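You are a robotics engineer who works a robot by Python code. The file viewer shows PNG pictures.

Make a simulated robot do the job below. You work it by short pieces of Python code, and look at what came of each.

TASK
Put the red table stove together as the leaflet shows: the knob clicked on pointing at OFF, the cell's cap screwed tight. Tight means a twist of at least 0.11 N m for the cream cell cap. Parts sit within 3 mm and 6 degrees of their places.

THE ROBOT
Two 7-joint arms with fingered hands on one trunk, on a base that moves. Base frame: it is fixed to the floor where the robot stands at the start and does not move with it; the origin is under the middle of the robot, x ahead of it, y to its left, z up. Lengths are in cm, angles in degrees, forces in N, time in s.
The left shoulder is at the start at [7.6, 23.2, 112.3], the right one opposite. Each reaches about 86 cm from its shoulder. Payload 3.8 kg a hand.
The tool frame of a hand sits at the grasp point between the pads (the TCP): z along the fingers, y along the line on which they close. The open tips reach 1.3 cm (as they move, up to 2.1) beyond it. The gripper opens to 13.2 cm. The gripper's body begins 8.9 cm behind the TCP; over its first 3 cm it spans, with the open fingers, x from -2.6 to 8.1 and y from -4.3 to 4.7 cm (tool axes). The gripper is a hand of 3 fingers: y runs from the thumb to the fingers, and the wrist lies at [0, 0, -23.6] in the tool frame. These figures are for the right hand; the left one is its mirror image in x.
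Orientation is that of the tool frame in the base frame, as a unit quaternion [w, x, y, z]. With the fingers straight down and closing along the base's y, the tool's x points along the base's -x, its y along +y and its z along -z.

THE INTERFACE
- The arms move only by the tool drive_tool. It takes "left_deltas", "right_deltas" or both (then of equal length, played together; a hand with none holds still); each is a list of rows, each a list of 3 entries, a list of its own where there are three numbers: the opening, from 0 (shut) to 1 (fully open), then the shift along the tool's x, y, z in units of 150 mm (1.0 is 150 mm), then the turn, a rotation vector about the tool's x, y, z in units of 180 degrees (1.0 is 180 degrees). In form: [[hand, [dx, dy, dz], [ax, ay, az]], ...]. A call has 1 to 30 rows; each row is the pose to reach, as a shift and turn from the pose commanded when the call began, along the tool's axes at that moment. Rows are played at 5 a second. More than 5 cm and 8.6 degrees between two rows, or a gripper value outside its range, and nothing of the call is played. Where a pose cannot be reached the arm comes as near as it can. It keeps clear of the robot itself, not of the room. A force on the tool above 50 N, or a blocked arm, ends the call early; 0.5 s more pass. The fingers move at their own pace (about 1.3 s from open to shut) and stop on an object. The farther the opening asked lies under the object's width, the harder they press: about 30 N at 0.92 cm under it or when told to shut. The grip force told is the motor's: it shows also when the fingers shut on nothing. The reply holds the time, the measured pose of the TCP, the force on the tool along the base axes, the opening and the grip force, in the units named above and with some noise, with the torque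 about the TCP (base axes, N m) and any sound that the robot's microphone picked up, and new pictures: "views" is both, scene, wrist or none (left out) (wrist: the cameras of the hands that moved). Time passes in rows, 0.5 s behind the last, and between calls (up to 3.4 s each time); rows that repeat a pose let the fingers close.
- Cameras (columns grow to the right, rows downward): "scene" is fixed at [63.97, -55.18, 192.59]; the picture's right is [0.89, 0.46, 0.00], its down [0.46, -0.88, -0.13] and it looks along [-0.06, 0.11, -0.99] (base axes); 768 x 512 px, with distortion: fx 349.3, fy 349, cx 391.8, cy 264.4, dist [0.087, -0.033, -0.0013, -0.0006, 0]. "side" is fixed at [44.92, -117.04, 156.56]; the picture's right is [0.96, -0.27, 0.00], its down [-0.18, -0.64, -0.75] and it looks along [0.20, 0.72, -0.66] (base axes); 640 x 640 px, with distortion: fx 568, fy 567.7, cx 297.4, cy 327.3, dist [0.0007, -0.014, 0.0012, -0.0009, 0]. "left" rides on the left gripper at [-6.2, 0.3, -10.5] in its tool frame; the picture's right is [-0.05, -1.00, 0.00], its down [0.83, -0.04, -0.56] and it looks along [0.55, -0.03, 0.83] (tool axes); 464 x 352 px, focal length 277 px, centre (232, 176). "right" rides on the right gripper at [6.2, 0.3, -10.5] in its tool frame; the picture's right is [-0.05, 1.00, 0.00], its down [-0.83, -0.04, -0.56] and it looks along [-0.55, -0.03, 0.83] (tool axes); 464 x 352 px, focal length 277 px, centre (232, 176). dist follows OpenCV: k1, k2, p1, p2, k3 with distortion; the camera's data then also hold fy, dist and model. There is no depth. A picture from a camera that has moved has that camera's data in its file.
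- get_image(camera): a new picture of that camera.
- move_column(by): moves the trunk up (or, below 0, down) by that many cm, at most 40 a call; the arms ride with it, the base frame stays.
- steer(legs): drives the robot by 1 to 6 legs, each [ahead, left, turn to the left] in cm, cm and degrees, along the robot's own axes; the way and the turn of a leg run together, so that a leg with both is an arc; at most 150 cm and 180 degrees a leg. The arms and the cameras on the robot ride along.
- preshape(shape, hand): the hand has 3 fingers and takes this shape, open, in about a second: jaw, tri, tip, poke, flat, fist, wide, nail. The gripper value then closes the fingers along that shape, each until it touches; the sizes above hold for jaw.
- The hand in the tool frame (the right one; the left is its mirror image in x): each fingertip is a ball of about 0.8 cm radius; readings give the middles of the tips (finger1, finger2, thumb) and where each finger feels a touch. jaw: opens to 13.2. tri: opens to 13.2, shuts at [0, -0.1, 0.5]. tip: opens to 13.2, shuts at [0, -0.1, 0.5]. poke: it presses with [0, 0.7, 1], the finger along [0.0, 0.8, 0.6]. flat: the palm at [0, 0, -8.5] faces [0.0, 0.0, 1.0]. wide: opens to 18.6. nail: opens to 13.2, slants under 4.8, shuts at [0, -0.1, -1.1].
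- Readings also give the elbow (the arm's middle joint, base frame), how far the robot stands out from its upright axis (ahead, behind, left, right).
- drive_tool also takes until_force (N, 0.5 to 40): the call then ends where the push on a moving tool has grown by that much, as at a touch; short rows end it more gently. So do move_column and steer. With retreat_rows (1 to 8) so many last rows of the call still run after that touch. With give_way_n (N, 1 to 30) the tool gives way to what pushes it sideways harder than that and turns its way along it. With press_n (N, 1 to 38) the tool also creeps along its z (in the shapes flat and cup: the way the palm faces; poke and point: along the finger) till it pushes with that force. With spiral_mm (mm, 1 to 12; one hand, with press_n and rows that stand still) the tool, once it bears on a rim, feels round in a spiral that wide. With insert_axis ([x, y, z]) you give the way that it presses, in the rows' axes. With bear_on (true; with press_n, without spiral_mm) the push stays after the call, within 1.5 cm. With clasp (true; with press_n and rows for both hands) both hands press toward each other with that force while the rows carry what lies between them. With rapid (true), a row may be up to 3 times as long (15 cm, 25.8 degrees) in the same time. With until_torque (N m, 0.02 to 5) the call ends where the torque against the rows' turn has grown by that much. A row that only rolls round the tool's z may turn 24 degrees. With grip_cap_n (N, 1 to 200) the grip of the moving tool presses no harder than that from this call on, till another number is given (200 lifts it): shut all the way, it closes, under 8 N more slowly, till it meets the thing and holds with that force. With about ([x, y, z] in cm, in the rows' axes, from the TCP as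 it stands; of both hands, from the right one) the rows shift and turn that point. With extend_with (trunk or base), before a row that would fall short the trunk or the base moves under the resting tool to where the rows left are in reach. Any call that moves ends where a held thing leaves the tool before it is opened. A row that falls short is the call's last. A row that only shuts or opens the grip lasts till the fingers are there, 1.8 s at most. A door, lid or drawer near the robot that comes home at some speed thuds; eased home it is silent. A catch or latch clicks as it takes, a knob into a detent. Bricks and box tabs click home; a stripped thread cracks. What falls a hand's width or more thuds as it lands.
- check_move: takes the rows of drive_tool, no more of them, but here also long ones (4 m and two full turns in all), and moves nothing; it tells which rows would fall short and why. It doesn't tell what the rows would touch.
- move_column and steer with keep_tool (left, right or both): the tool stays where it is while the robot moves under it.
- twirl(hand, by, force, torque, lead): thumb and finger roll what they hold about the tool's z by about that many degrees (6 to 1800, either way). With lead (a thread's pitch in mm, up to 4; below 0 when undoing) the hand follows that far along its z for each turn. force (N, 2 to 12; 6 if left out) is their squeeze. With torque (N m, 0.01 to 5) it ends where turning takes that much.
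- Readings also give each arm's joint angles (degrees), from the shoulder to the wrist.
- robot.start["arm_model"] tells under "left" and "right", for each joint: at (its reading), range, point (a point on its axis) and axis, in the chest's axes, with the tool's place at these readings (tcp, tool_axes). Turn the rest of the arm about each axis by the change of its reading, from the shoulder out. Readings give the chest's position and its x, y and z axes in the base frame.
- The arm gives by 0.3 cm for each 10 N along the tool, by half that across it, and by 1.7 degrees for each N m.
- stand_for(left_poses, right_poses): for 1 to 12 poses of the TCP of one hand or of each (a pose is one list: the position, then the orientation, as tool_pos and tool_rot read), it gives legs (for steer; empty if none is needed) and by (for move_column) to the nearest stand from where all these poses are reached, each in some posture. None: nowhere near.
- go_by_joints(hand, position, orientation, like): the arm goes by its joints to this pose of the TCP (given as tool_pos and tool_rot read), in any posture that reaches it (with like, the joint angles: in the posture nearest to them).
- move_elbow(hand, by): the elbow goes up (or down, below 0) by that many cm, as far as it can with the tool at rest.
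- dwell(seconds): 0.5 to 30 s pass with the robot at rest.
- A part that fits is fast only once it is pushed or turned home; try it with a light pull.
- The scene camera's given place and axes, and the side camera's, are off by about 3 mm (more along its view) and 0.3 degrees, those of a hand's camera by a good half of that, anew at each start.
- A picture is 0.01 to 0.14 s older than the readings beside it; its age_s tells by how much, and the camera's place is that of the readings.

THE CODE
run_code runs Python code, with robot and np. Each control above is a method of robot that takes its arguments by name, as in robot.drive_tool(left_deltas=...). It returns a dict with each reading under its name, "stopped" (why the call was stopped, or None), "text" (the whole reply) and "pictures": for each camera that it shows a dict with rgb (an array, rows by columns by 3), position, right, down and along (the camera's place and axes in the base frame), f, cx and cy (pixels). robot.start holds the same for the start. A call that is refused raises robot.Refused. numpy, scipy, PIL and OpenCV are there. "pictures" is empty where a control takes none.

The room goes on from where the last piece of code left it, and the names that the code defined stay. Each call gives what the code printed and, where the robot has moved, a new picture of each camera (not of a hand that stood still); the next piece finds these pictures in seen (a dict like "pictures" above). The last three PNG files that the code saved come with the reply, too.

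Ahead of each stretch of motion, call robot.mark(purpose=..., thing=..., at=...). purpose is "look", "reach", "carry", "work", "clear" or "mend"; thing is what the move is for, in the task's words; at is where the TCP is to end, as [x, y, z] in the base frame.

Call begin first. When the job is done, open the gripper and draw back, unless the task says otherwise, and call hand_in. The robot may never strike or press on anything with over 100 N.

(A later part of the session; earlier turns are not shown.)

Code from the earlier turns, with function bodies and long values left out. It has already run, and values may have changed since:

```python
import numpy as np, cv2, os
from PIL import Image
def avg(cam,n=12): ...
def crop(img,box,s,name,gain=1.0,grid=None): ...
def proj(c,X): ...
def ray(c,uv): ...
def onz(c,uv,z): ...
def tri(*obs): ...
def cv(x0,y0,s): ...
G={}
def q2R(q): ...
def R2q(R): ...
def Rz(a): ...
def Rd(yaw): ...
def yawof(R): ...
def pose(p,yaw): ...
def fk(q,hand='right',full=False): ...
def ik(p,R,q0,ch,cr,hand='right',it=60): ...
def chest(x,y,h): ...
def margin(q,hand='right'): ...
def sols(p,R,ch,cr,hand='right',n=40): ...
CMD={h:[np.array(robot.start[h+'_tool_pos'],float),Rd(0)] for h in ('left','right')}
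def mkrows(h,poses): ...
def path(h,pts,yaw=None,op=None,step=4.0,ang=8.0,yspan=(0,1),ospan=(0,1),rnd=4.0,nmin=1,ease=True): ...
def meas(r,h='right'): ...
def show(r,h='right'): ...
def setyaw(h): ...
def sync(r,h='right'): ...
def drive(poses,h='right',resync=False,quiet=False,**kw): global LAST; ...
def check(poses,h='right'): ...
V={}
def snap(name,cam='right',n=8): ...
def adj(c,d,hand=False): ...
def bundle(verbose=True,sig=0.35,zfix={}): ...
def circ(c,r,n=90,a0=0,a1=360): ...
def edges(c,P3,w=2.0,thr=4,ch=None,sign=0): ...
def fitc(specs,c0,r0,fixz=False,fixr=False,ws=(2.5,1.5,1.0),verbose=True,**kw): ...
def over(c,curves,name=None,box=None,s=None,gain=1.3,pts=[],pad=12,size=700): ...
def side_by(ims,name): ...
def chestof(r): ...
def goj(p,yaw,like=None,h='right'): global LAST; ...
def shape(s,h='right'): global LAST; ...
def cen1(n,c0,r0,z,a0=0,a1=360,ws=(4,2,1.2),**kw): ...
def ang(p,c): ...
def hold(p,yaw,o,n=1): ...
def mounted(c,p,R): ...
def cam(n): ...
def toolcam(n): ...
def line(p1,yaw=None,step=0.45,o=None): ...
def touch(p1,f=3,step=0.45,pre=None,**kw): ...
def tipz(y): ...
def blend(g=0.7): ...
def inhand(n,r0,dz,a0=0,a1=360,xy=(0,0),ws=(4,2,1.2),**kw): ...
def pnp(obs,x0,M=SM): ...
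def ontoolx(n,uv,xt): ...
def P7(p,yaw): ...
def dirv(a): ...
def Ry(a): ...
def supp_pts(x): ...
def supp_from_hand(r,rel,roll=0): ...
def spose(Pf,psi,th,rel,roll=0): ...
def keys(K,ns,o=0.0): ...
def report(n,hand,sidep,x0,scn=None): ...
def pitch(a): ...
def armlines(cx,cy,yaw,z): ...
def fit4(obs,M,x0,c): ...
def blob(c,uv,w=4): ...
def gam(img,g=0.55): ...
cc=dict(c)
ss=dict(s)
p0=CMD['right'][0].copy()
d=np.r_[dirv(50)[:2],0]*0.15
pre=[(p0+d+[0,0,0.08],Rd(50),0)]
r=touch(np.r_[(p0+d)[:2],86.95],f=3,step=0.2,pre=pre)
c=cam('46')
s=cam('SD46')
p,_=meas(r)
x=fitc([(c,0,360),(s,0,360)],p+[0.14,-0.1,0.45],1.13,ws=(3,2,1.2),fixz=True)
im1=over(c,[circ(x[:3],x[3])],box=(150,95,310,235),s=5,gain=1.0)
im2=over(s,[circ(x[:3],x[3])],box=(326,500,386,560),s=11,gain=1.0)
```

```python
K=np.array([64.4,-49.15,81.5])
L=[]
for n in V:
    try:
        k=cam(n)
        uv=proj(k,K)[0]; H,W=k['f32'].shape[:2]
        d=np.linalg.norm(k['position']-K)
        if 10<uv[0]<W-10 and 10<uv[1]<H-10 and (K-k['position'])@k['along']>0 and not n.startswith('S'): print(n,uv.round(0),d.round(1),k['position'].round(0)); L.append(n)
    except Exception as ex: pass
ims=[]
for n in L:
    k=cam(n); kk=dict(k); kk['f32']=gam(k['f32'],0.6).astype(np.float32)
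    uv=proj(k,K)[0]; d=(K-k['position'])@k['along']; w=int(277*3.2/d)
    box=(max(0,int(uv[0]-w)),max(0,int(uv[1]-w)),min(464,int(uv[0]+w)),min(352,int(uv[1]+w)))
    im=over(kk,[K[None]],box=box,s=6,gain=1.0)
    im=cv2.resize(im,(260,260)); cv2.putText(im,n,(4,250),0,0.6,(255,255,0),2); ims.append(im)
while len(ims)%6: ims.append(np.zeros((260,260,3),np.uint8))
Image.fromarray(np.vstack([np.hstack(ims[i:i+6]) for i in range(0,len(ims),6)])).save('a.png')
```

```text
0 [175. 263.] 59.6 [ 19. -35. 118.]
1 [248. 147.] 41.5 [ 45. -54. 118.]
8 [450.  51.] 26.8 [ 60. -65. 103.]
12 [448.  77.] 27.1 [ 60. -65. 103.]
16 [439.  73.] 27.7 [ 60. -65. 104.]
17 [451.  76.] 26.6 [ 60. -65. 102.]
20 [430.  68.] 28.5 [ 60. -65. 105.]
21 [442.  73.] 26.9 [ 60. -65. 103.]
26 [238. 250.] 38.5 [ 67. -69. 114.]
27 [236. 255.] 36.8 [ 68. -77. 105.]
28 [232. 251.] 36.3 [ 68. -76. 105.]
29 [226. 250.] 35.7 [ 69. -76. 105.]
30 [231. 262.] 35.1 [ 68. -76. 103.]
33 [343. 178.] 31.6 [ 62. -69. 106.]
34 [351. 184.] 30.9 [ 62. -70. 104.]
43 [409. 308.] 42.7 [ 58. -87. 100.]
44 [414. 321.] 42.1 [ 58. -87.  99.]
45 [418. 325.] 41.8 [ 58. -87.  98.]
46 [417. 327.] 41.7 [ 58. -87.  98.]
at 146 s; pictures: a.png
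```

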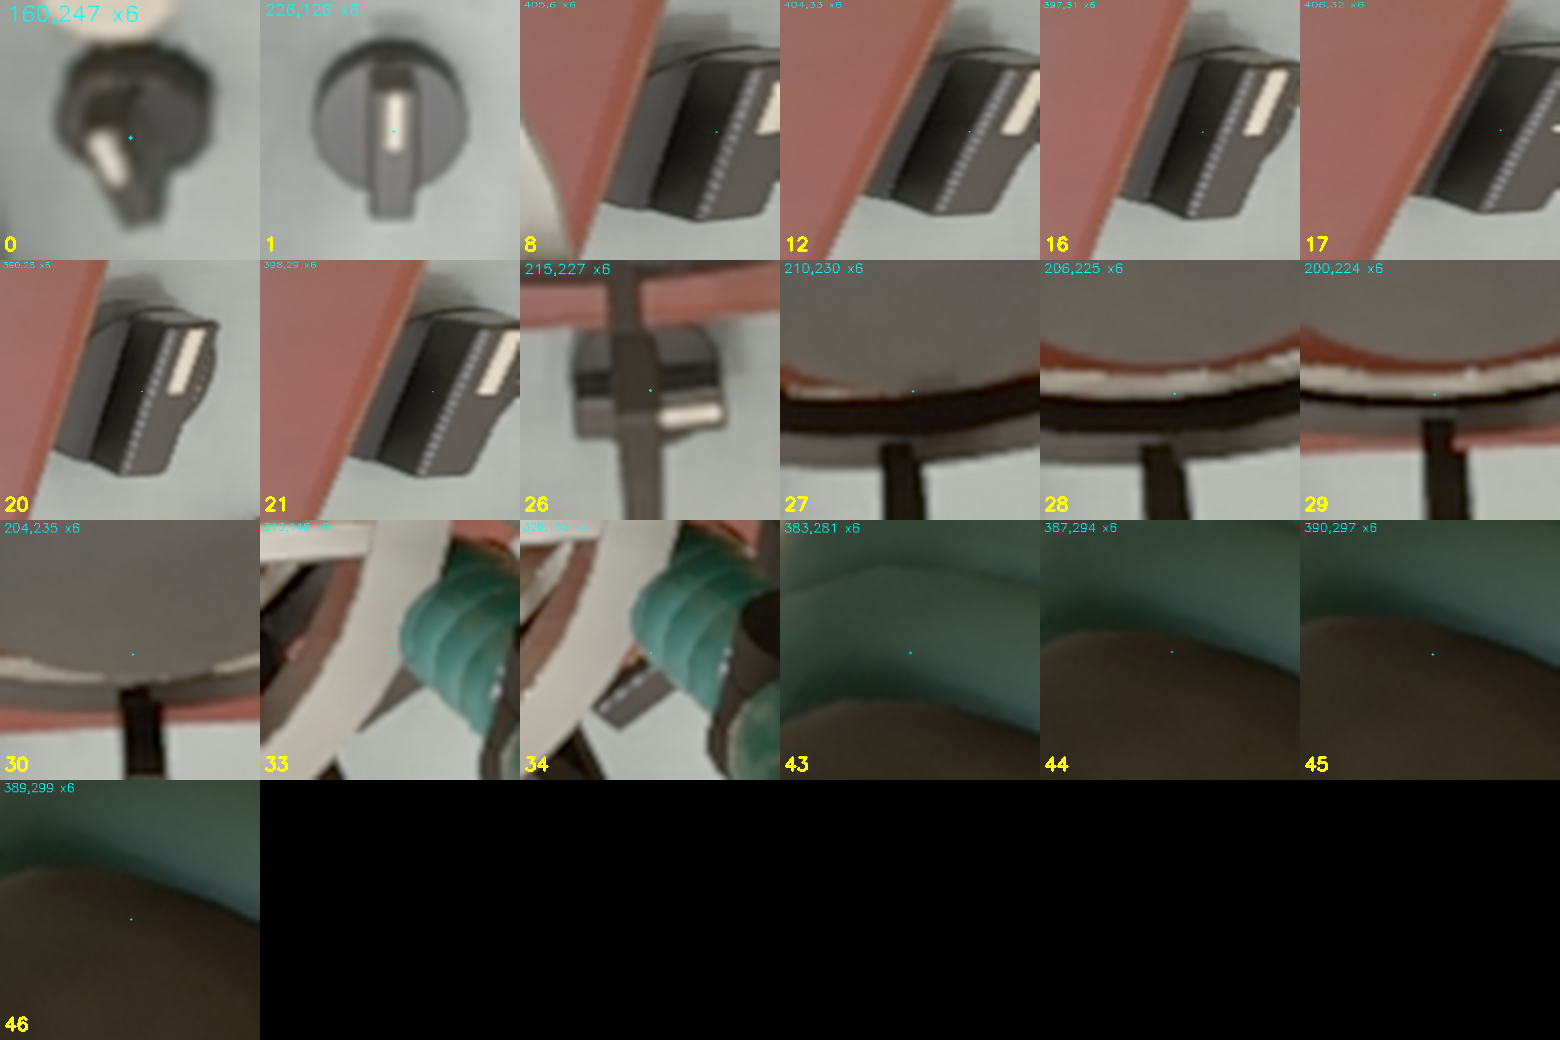

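```python
def seg(a,b,n=12): return np.linspace(np.array(a,float),np.array(b,float),n)
def rect(c,th,L,w,z,n=12):
    u=np.r_[dirv(th)[:2],0]; v=np.r_[dirv(th+90)[:2],0]; c=np.array([c[0],c[1],z])
    P=[c+u*L+v*w,c+u*L-v*w,c-u*L-v*w,c-u*L+v*w]
    return np.vstack([seg(P[i],P[(i+1)%4],n if i%2 else 5) for i in range(4)])
def knob(c,th,z0=79.92,r=1.85,h1=1.15,h2=2.9,L=1.8,w=0.5):
    return [circ([c[0],c[1],z0+h1],r,50),rect(c,th,L,w,z0+h2),rect(c,th,L,w,z0+h1),circ([c[0],c[1],z0],r,50)]
ims=[]
for n in ['1','20','26','SD','SC']:
    k=cam(n); kk=dict(k); kk['f32']=gam(k['f32'],0.6).astype(np.float32)
    uv=proj(k,K)[0]; d=(K-k['position'])@k['along']; w=int(k['f']*3.4/d); H,W=k['f32'].shape[:2]
    box=(max(0,int(uv[0]-w)),max(0,int(uv[1]-w)),min(W,int(uv[0]+w)),min(H,int(uv[1]+w)))
    im=over(kk,knob([64.4,-49.15],186),box=box,s=max(1,int(480/(2*w))),gain=1.0); ims.append(im)
side_by(ims[:3],'a.png'); side_by(ims[3:],'b.png')
```

```text
at 146 s; pictures: a.png, b.png
```

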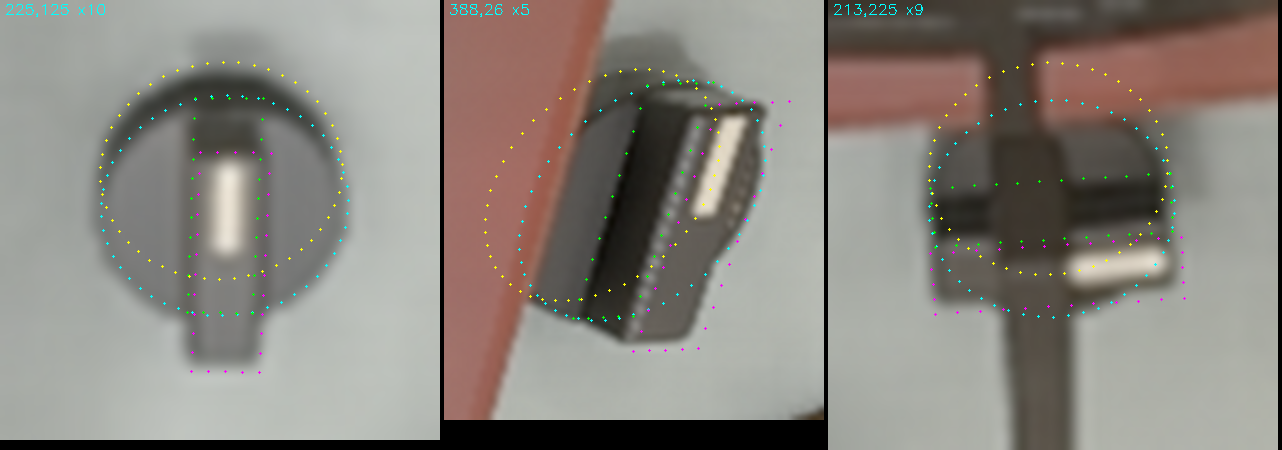

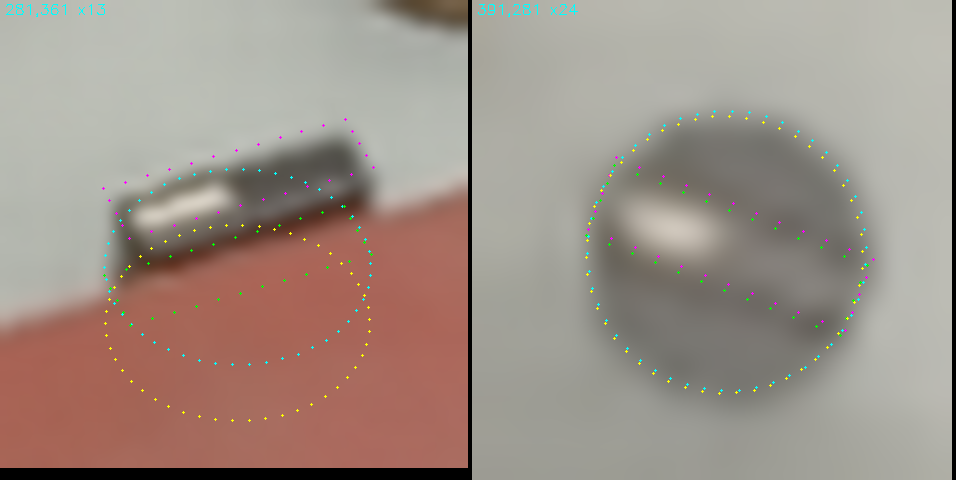

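```python
p0=CMD['right'][0].copy(); print(p0)
robot.mark(purpose='clear',thing='bezel washer',at=[62.6,-81.5,95])
o=5.9/13.2
pl=[(p0+[0,0,0.03],Rd(50),o),(p0+[0,0,0.05],Rd(50),o)]
pl+=[(p0+[0,0,0.7],Rd(50),o+0.02),(p0+[0,0,2.2],Rd(48),o+0.06),(np.array([62.55,-82.2,92.0]),Rd(43),o+0.16),(np.array([62.6,-81.8,94.0]),Rd(38),o+0.28),(np.array([62.6,-81.5,95.0]),Rd(35),o+0.36)]
r=drive(pl,grip_cap_n=200)
r=shape('jaw')
snap('47'); V['SD47']=avg('side',8); V['SC47']=avg('scene',8)
c=cam('47'); s=cam('SD47')
x=fitc([(c,0,360),(s,0,360)],[62.6,-82.5,87.85],2.55,ws=(3,2,1.2),fixz=True)
im1=over(c,[circ(x[:3],x[3])],gain=1.0,pad=20)
im2=over(s,[circ(x[:3],x[3])],box=(326,500,386,560),s=11,gain=1.0)
side_by([im1,im2],'a.png')
```

```text
[ 62.55 -82.3   87.48]
t 148.6 stop None | pos [ 62.58 -81.54  95.03] yaw 34.9 zaxis [0. 0.] | dev [-0.02 -0.04  0.03] | F [-0.5, -0.4, -0.1] T [0.03, -0.01, 0.01] | w 10.35 grip 0.1
   q [136.9, 127.7, -112.4, 86.3, -83.0, 94.2, 49.4] tips [[1.27, 6.08, 0.47], [-1.13, 6.11, 0.52], [0.0, -6.26, 0.3]]
   > right joints allow a turn about the tool's z of: [120.0, -220.0]
   > stops so far: 1
t 149.5 stop None | pos [ 62.59 -81.55  95.  ] yaw 34.9 zaxis [-0.03  0.11] | dev [-0.01 -0.05  0.  ] | F [0.1, 0.4, 0.1] T [0.03, -0.03, -0.01] | w 13.07 grip 0.1
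   q [136.9, 127.7, -112.4, 86.3, -82.9, 94.1, 49.2] tips [[1.23, 7.35, 0.49], [-1.14, 7.49, 0.5], [0.02, -7.4, 0.46]]
   > stops so far: 1
circle [ 62.62 -82.37  87.85   2.57] n 180 med 0.07
at 150 s; pictures: scene, right, side, a.png
```

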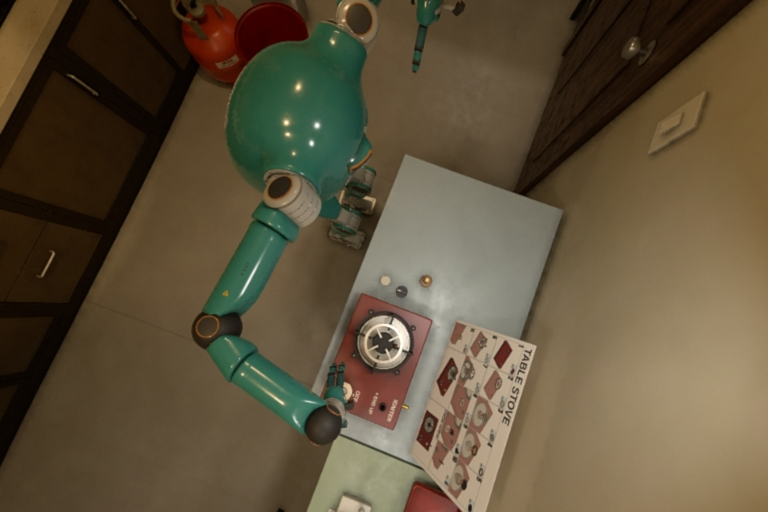

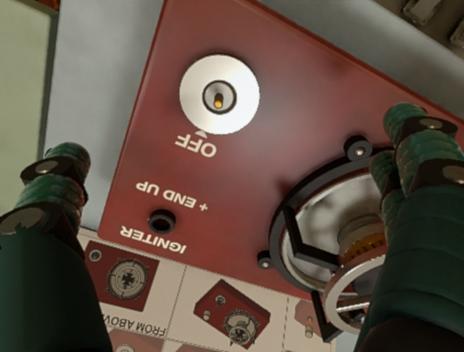

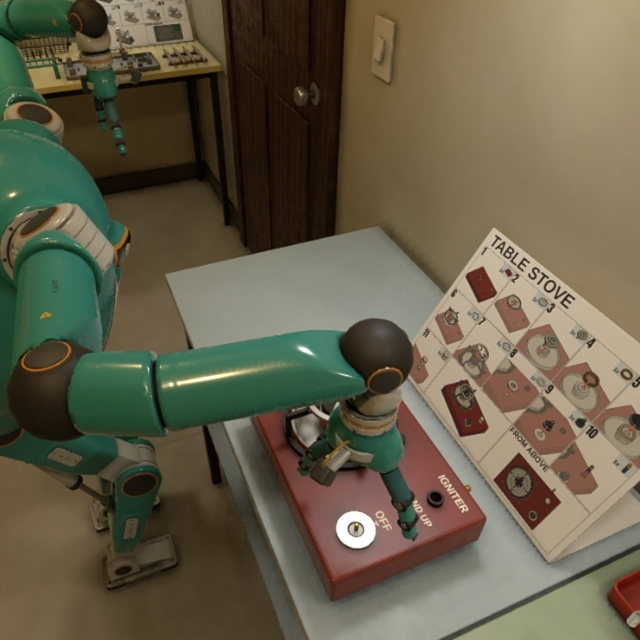

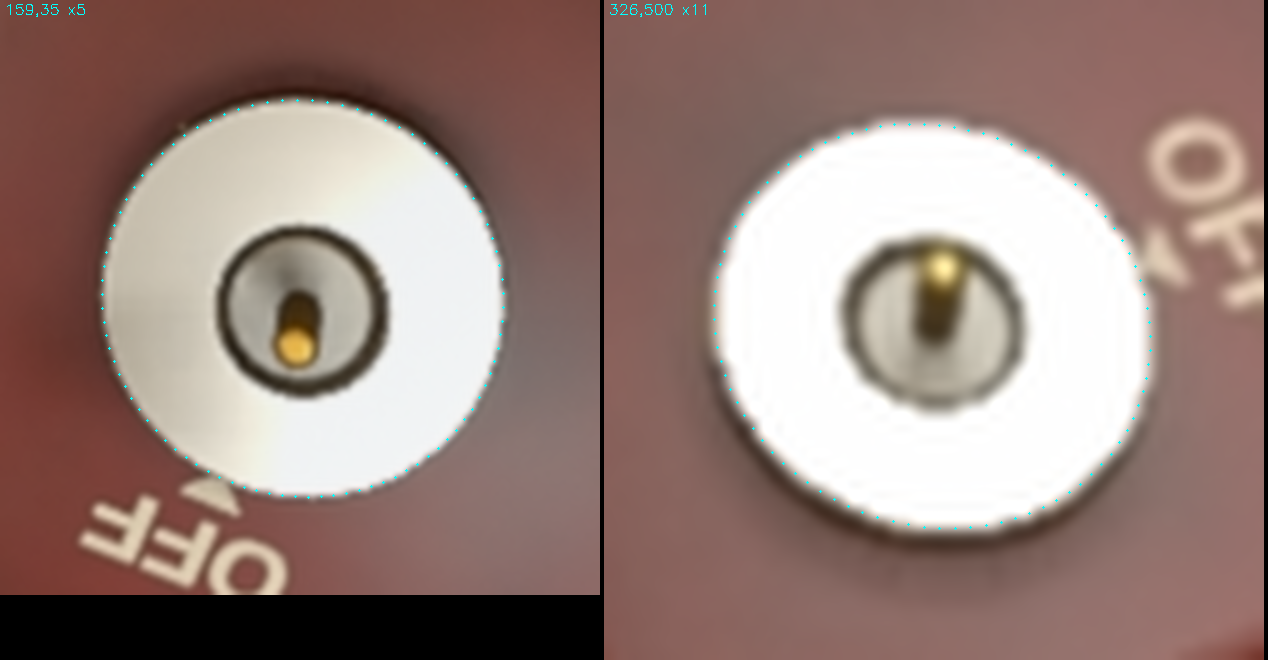

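```python
c=cam('47'); s=cam('SD47')
xb=fitc([(c,0,360)],[62.6,-82.4,87.85],2.55,ws=(3,2,1.2),fixz=True)
xh=fitc([(c,0,360)],xb[:3],1.13,ws=(1,0.8),fixz=True)
xo=fitc([(c,0,360)],xb[:3],0.92,ws=(1,0.8),fixz=True)
a=cv(159,35,5)((296,347)) if False else np.array([159+296/5-0.5,35+347/5-0.5])
for z in [88.9,89.1,89.3,89.5]: print(z,onz(c,a,z),onz(s,(326+(943-604)/11-0.5,500+267/11-0.5),z))
for q in [(181,488),(241,514),(218,474)]:
    print('arrow',onz(c,(159+q[0]/5-0.5,35+q[1]/5-0.5),87.35))
for q in [(1157-604,231),(1189-604,287),(1140-604,270)]:
    print('arrow s',onz(s,(326+q[0]/11-0.5,500+q[1]/11-0.5),87.35))
ims=[crop(gam(V['47']['f32'],0.6),(135,195,190,250),10,'t.png',grid=10),crop(gam(V['SD47']['f32'],0.6),(418,480,452,514),16,'t.png',grid=10),crop(gam(V['SC47']['f32'],0.6),(372,396,394,418),25,'t.png',grid=10)]
side_by(ims,'a.png')
crop(V['SD47']['rgb'],(395,300,640,570),5,'b.png',gain=1.2)
crop(V['47']['rgb'],(70,230,350,352),5,'c.png',gain=1.4)
```

```text
circle [ 62.62 -82.37  87.85   2.57] n 90 med 0.07
circle [ 62.62 -82.38  87.85   1.11] n 90 med 0.07
circle [ 62.6  -82.43  87.85   0.91] n 90 med 0.07
88.9 [ 62.68 -82.43  88.9 ] [ 62.67 -82.21  88.9 ]
89.1 [ 62.62 -82.46  89.1 ] [ 62.62 -82.31  89.1 ]
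89.3 [ 62.55 -82.49  89.3 ] [ 62.57 -82.41  89.3 ]
89.5 [ 62.49 -82.52  89.5 ] [ 62.51 -82.52  89.5 ]
arrow [ 65.83 -82.56  87.35]
arrow [ 65.74 -81.64  87.35]
arrow [ 65.36 -82.22  87.35]
arrow s [ 65.72 -81.67  87.35]
arrow s [ 65.82 -82.45  87.35]
arrow s [ 65.34 -82.09  87.35]
at 150 s; pictures: a.png, b.png, c.png
```

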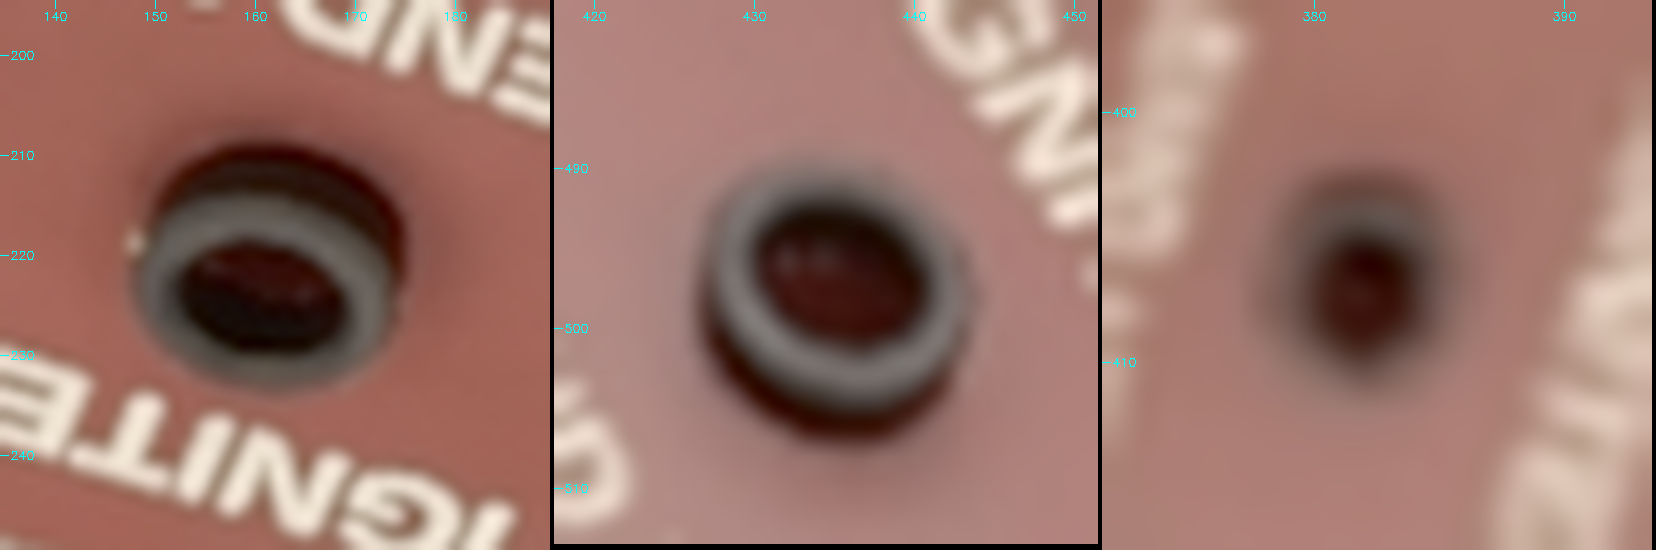

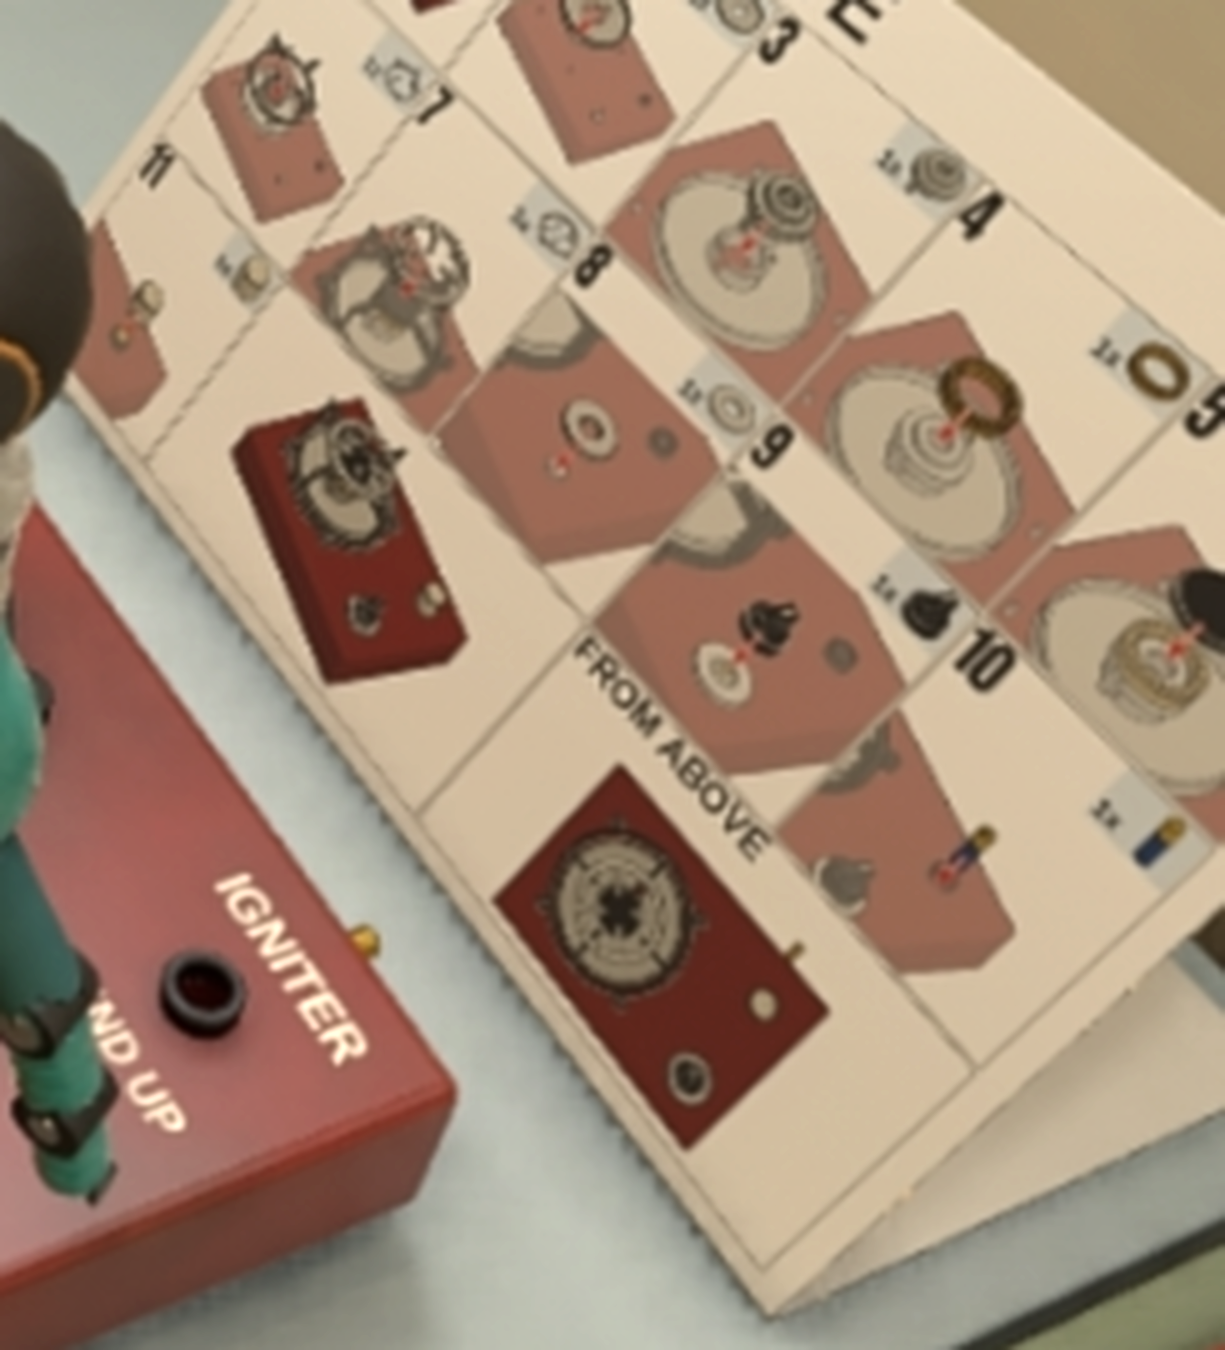

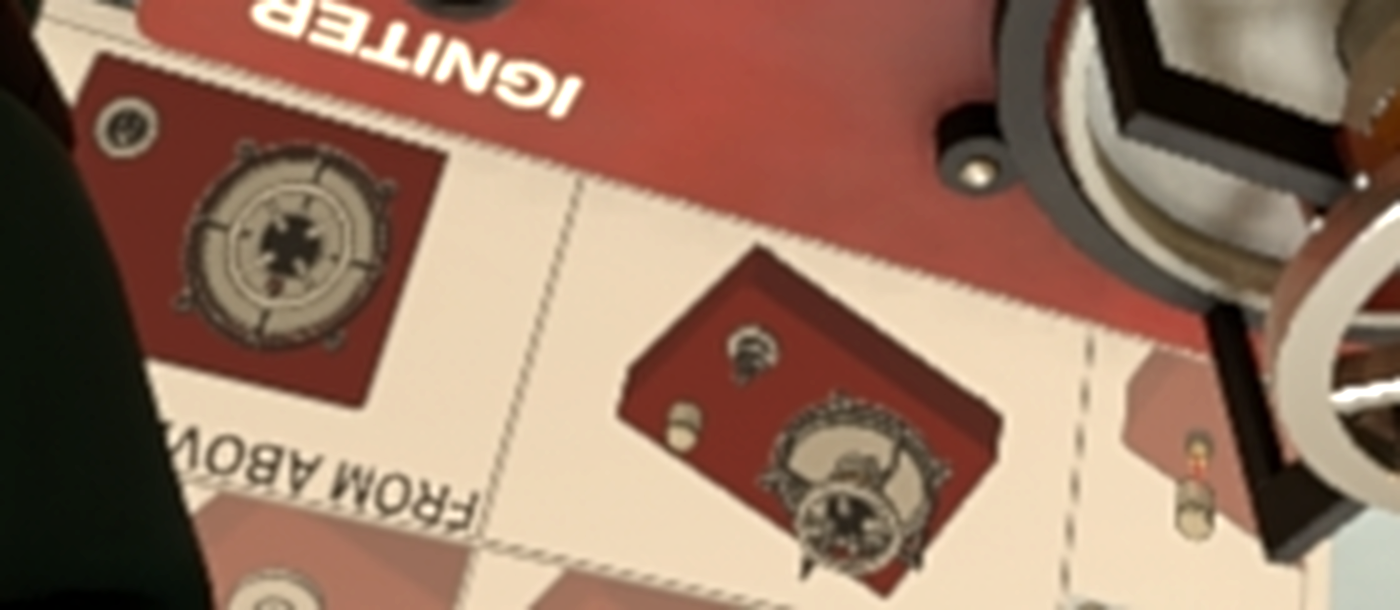

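```python
G['stem']=np.array([62.6,-82.44,89.15])
robot.mark(purpose='reach',thing='knob',at=[64.4,-49.15,82.6])
pl=path('right',[[62.8,-77,98],[64.2,-49.0,98],[64.4,-49.15,87.0]],yaw=6,op=3.6/13.2,ospan=(0,0.6),yspan=(0,0.7),rnd=5)
check(pl)
for p,R_,o in pl: print(p.round(1),round(o*13.2,1))
```

```text
13 rows: every row is in reach
right fingertips at the last pose, as now bent (base frame): [[62.6, -41.9, 86.5], [64.9, -41.7, 86.5], [65.3, -56.6, 86.6]]
[ 62.7 -80.3  95.8] 12.0
[ 62.8 -77.6  97.1] 10.7
[ 63.  -74.   97.9] 9.5
[ 63.1 -70.3  98. ] 8.3
[ 63.3 -66.6  98. ] 7.0
[ 63.5 -62.9  98. ] 5.8
[ 63.7 -59.2  98. ] 4.6
[ 63.9 -55.5  98. ] 3.6
[ 64.1 -51.8  97.7] 3.6
[ 64.2 -49.3  95.1] 3.6
[ 64.3 -49.1  91.4] 3.6
[ 64.4 -49.1  88.5] 3.6
[ 64.4 -49.2  87. ] 3.6
at 150 s; pictures: scene, side
```

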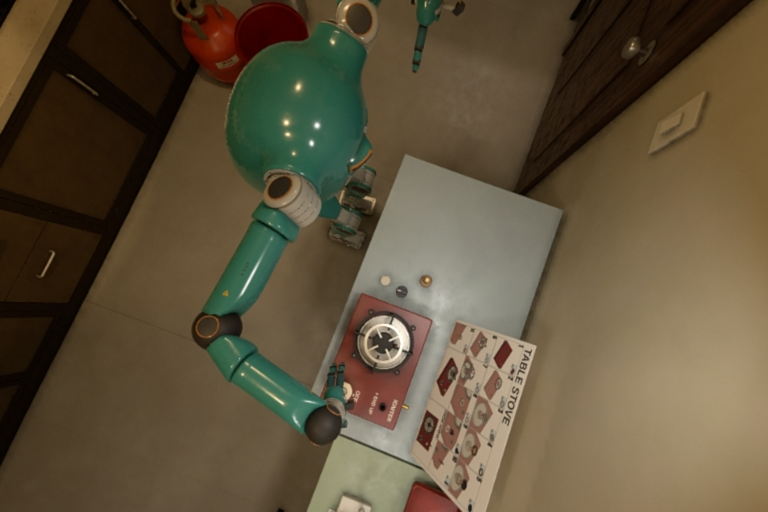

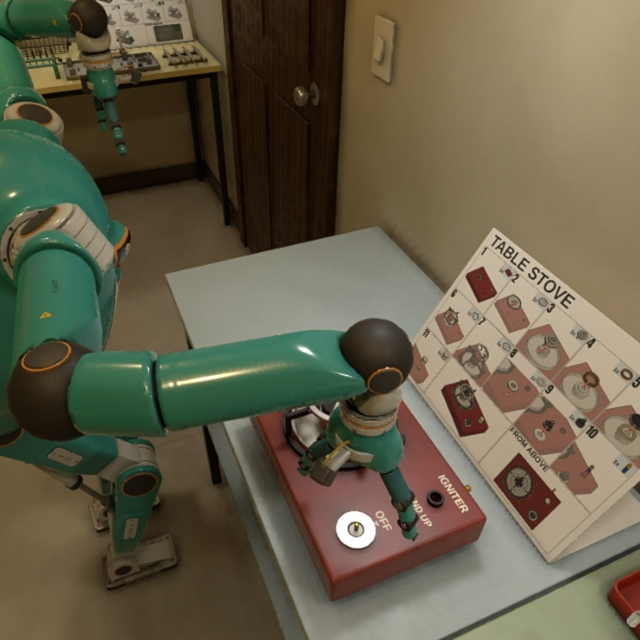

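```python
pl=path('right',[[62.8,-77,98],[64.2,-49.0,98],[64.4,-49.15,86.5]],yaw=6,op=3.0/13.2,ospan=(0,0.6),yspan=(0,0.7),rnd=5)
r=drive(pl)
snap('48'); V['SD48']=avg('side',8)
c=cam('48'); cc=dict(c); cc['f32']=gam(c['f32'],0.7).astype(np.float32)
over(cc,knob([64.4,-49.15],186,r=1.8,h1=1.1,h2=2.7,L=1.72,w=0.52),'a.png',gain=1.0,pad=20)
crop(V['SD48']['rgb'],(240,250,380,410),5,'b.png',gain=1.3)
```

```text
t 152.6 stop None | pos [ 64.52 -49.07  86.69] yaw 5.7 zaxis [-0.23  0.1 ] | dev [0.12 0.08 0.19] | F [-0.3, 0.0, 0.5] T [0.01, 0.01, 0.0] | w 3.1 grip 0.0
   q [128.0, 101.1, -113.8, 127.2, -83.2, 70.1, 141.2] tips [[1.2, 2.27, 0.44], [-1.23, 2.21, 0.45], [0.03, -2.39, 0.4]]
   > right joints allow a turn about the tool's z of: [30.0, -310.0]
   > stops so far: 1
at 153 s; pictures: scene, right, side, a.png, b.png
```

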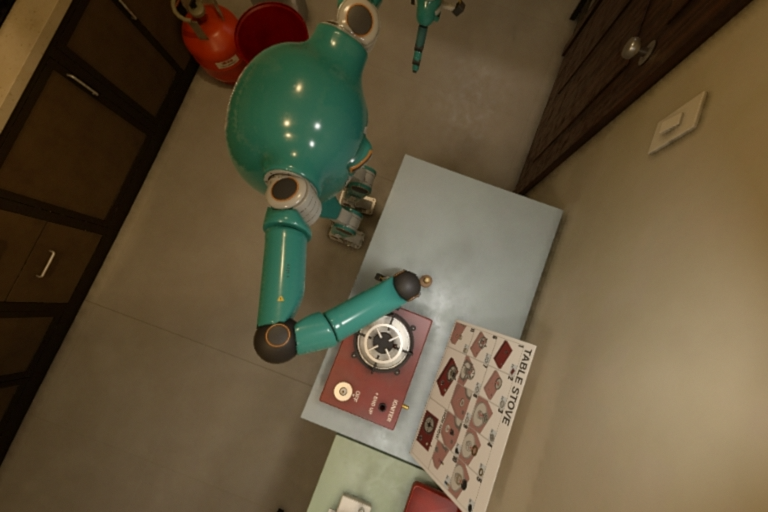

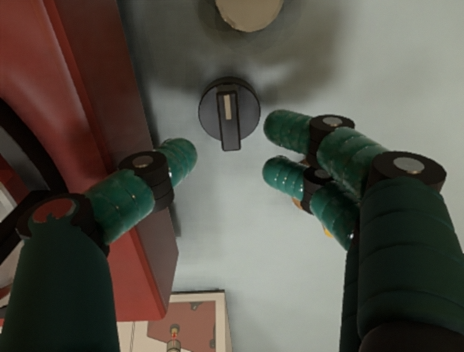

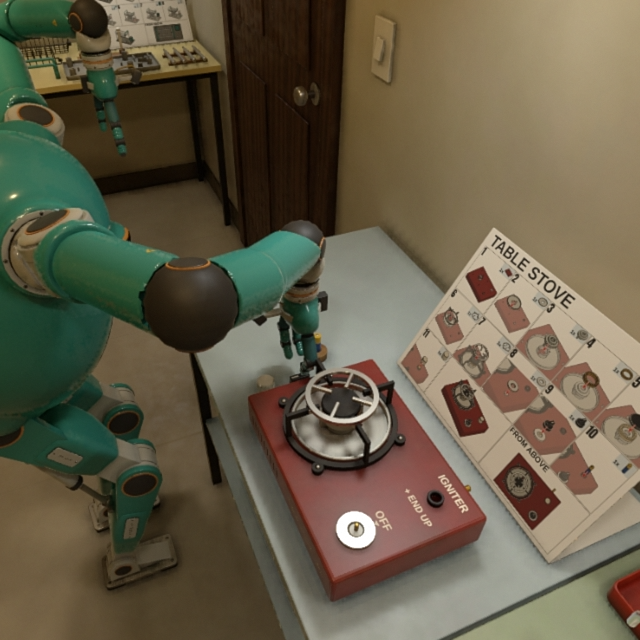

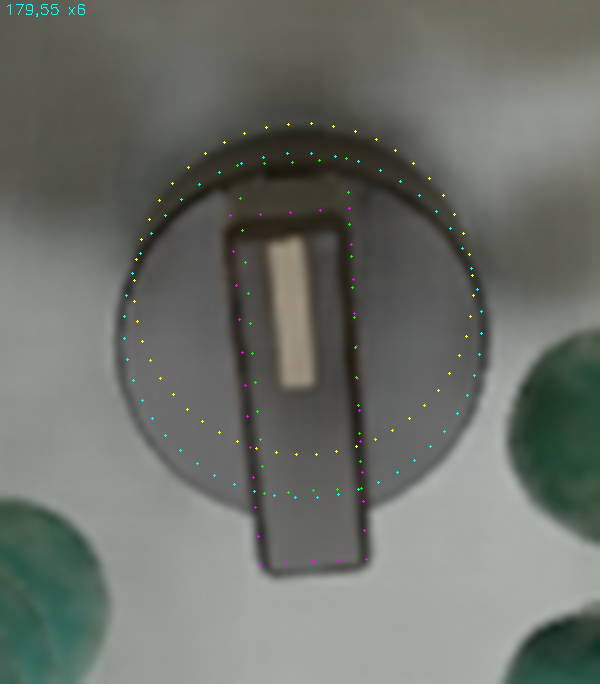

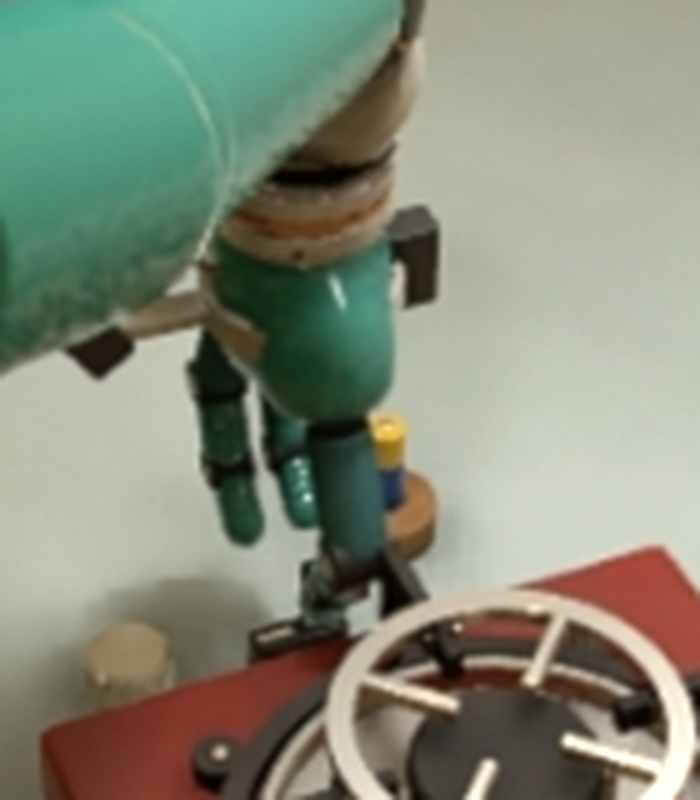

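```python
tc=toolcam('48')
def onx(c,uv,x):
    o,d=ray(c,uv); return o+d*(x-o[0])/d[0]
for nm,uv,x in [('knuckle1 face',(54,210),-1.1),('knuckle1 outer',(15,225),-0.3),('knuckle2 face',(143,161),-0.95),('knuckle2 outer',(120,165),-0.5),('tip',(178,157),0),('prox edge',(2,330),0),('prox edge',(12,280),0),('f knuckle',(409,164),-2.2)]:
    print(nm,onx(tc,uv,x))
c=cam('48')
for uv in [(52,0),(100,150),(140,260),(160,318)]:
    print(onz(c,uv,87.27))
crop(V['48']['rgb'],(0,0,232,352),4,'a.png',gain=1.5,grid=20)
# knob
x=fitc([(c,-70,-25),(c,30,170),(c,200,290)],[64.55,-49.15,81.05],1.85,ws=(3,2,1.2),fixz=True)
for q in [(228,226),(345,220),(370,567),(264,576)]:
    print(onz(c,(179+q[0]/6-0.5,55+q[1]/6-0.5),82.62))
```

```text
knuckle1 face [-1.1  -5.13  4.23]
knuckle1 outer [-0.3  -6.9   3.93]
knuckle2 face [-0.95 -3.29  1.34]
knuckle2 outer [-0.5  -4.49  0.8 ]
tip [ 0.   -2.4  -0.52]
prox edge [ 0.   -5.24  7.13]
prox edge [ 0.   -5.91  5.78]
f knuckle [-2.2   4.77  4.29]
[ 58.84 -54.7   87.27]
[ 63.93 -54.36  87.27]
[ 70.59 -53.66  87.27]
[ 76.26 -53.14  87.27]
circle [ 64.64 -49.16  81.05   1.87] n 66 med 0.17
[ 62.81 -49.9   82.62]
[ 62.71 -48.88  82.62]
[ 66.11 -48.44  82.62]
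[ 66.26 -49.48  82.62]
at 153 s; pictures: a.png
```

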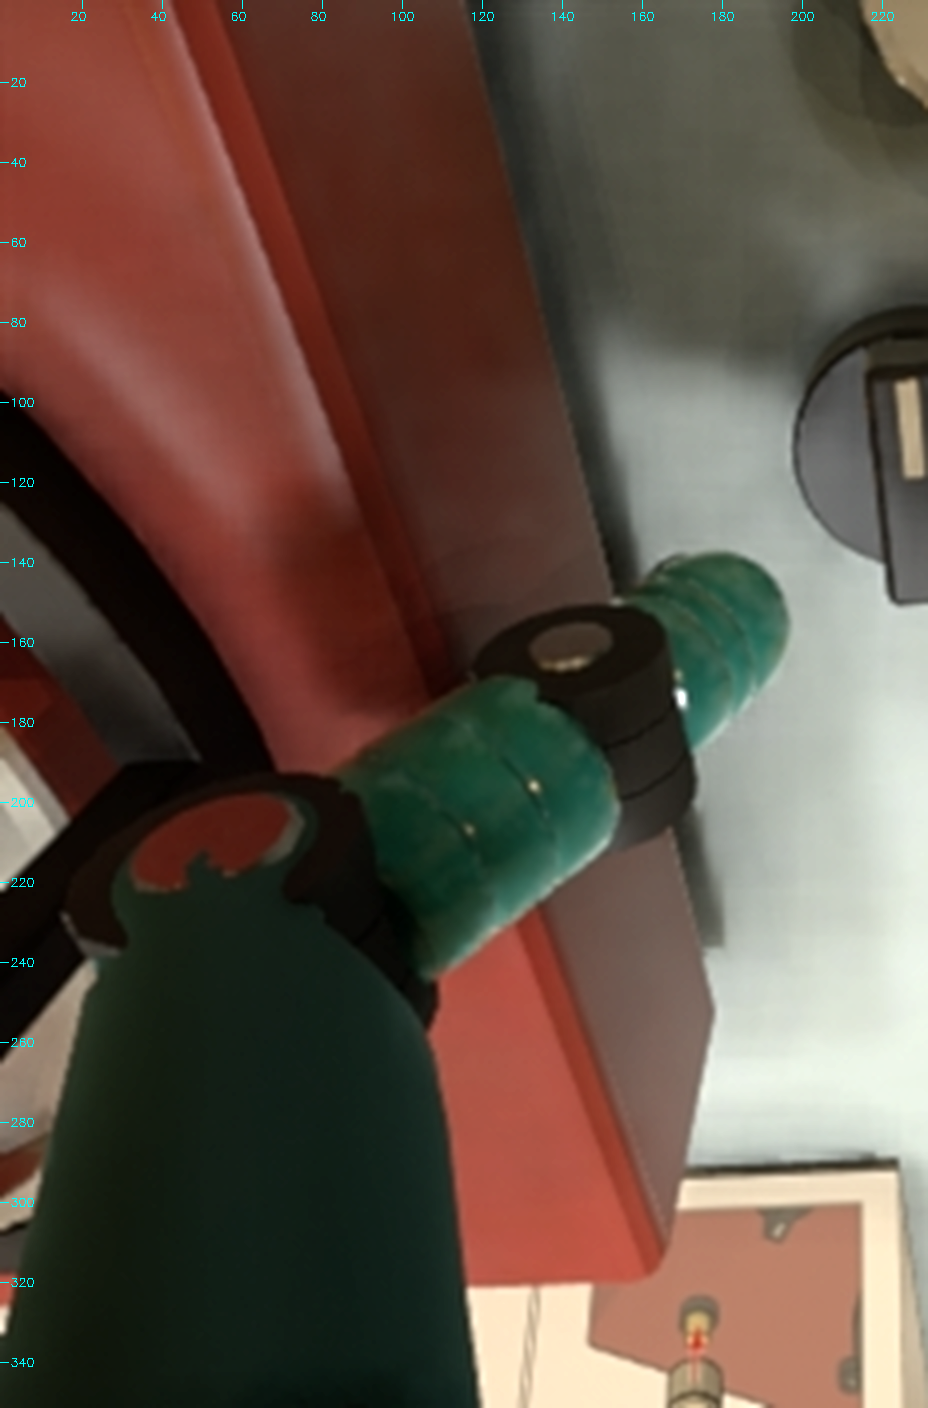

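```python
for n in V:
    if not n.startswith('S') and 'r' in V[n]:
        rr=V[n]['r']; print(n,rr['right_shape'],rr['right_width'],end=' | ')
print()
# knob model fit with edges in several views
def knobcurves(x):
    cx,cy,th,r,z1,z2,L,w=x
    u=np.r_[dirv(th)[:2],0]; v=np.r_[dirv(th+90)[:2],0]; C=lambda z:np.array([cx,cy,z])
    d={}
    d['topL']=seg(C(z2)-u*(L-.2)+v*w,C(z2)+u*(L-.2)+v*w,14); d['topR']=seg(C(z2)-u*(L-.2)-v*w,C(z2)+u*(L-.2)-v*w,14)
    d['topF']=seg(C(z2)+u*L-v*(w-.15),C(z2)+u*L+v*(w-.15),6); d['topN']=seg(C(z2)-u*L-v*(w-.15),C(z2)-u*L+v*(w-.15),6)
    d['botR']=seg(C(z1)-u*(L-.2)-v*w,C(z1)+u*(L-.2)-v*w,14)
    d['base']=circ(C(z1),r,60); d['foot']=circ(C(79.92),r,60)
    return d
x0=[64.57,-49.16,7.1,1.87,81.15,82.5,1.75,0.54]
ims=[]
for n,sc in [('48',7),('20',6),('26',11)]:
    k=cam(n); kk=dict(k); kk['f32']=gam(k['f32'],0.55).astype(np.float32)
    d=knobcurves(x0)
    ims.append(over(kk,[d['base'],np.vstack([d[a] for a in ['topL','topR','topF','topN']]),d['botR'],d['foot']],s=sc,gain=1.0,pad=6))
side_by(ims,'a.png')
```

```text
0 jaw 13.19 | 1 jaw 13.19 | 2 wide 18.38 | 3 wide 16.78 | 4 wide 15.33 | 5 wide 12.56 | 6 wide 14.36 | 7 wide 14.26 | 8 wide 14.22 | 9 wide 14.31 | 10 wide 8.29 | 11 wide 4.95 | 12 wide 4.94 | 13 wide 4.94 | 14 wide 8.02 | 15 wide 5.08 | 16 wide 5.07 | 17 wide 5.04 | 18 wide 7.78 | 19 wide 5.12 | 20 wide 5.11 | 21 wide 5.09 | 22 wide 3.86 | 23 wide 0.26 | 24 wide 0.2 | 25 wide 0.2 | 26 wide 0.18 | 27 wide 0.18 | 28 wide 0.18 | 29 wide 0.17 | 30 wide 0.19 | 31 wide 13.18 | 32 wide 10.53 | 33 wide 10.47 | 34 wide 10.44 | 35 wide 7.02 | 36 wide 4.14 | 37 wide 6.8 | 38 nail 5.68 | 39 nail 5.29 | 40 nail 4.44 | 41 nail 4.17 | 42 nail 4.42 | 43 nail 4.39 | 44 nail 4.39 | 45 nail 4.42 | 46 nail 4.42 | 47 jaw 13.07 | 48 jaw 3.1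 |
at 153 s; pictures: a.png
```

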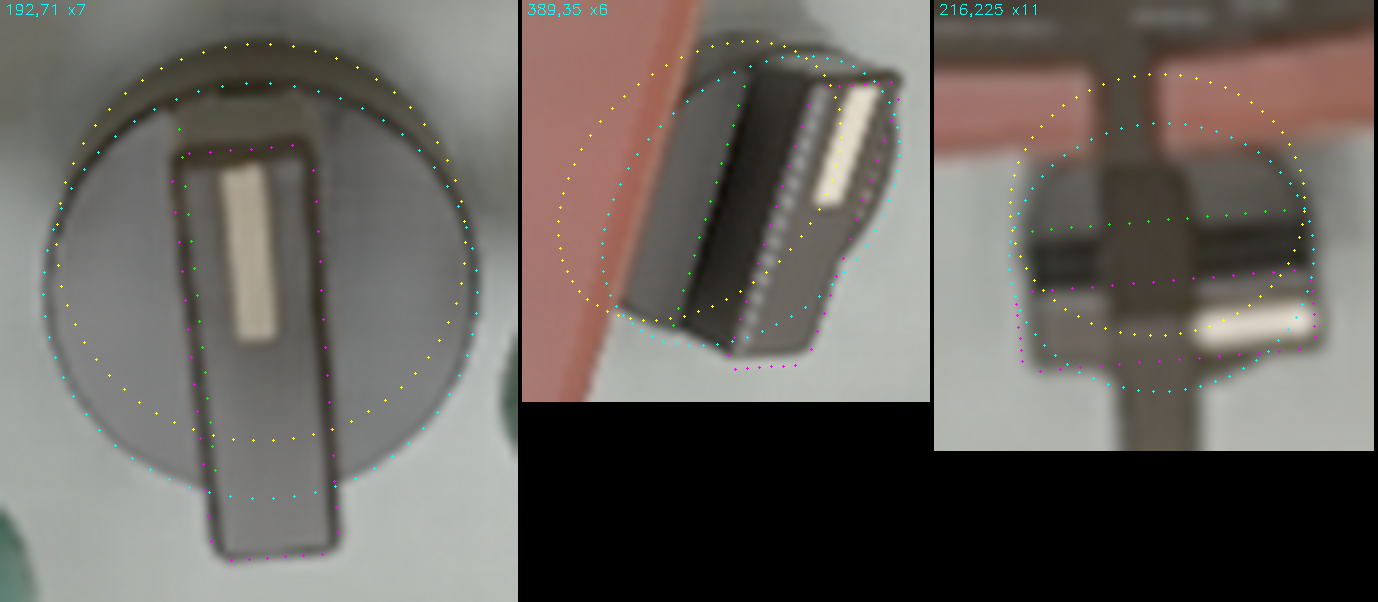

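```python
x0=[64.52,-49.16,7.1,1.86,81.32,82.6,1.74,0.54]
ims=[]
for n,sc in [('48',7),('20',7),('26',12)]:
    k=cam(n); kk=dict(k); kk['f32']=gam(k['f32'],0.55).astype(np.float32)
    d=knobcurves(x0)
    ims.append(over(kk,[d['base'],np.vstack([d[a] for a in ['topL','topR','topF','topN']]),d['botR'],d['foot']],s=sc,gain=1.0,pad=6))
side_by(ims,'a.png')
ims=[crop(gam(V[n]['f32'],0.7),(0,100,240,340),2,'t.png',grid=20) for n in ['35','14','31','47','23','11']]
Image.fromarray(np.vstack([np.hstack(ims[:3]),np.hstack(ims[3:])])).save('b.png')
print([ (n,V[n]['r']['right_fingertips'][2]) for n in ['35','14','31','47','23','11','48']])
```

```text
[('35', [0.01, -4.4, 0.4]), ('14', [-0.08, -5.04, 0.37]), ('31', [0.0, -7.49, 0.45]), ('47', [0.02, -7.4, 0.46]), ('23', [-0.07, -0.71, 0.27]), ('11', [-0.03, -3.4, 0.42]), ('48', [0.03, -2.39, 0.4])]
at 153 s; pictures: a.png, t.png, b.png
```

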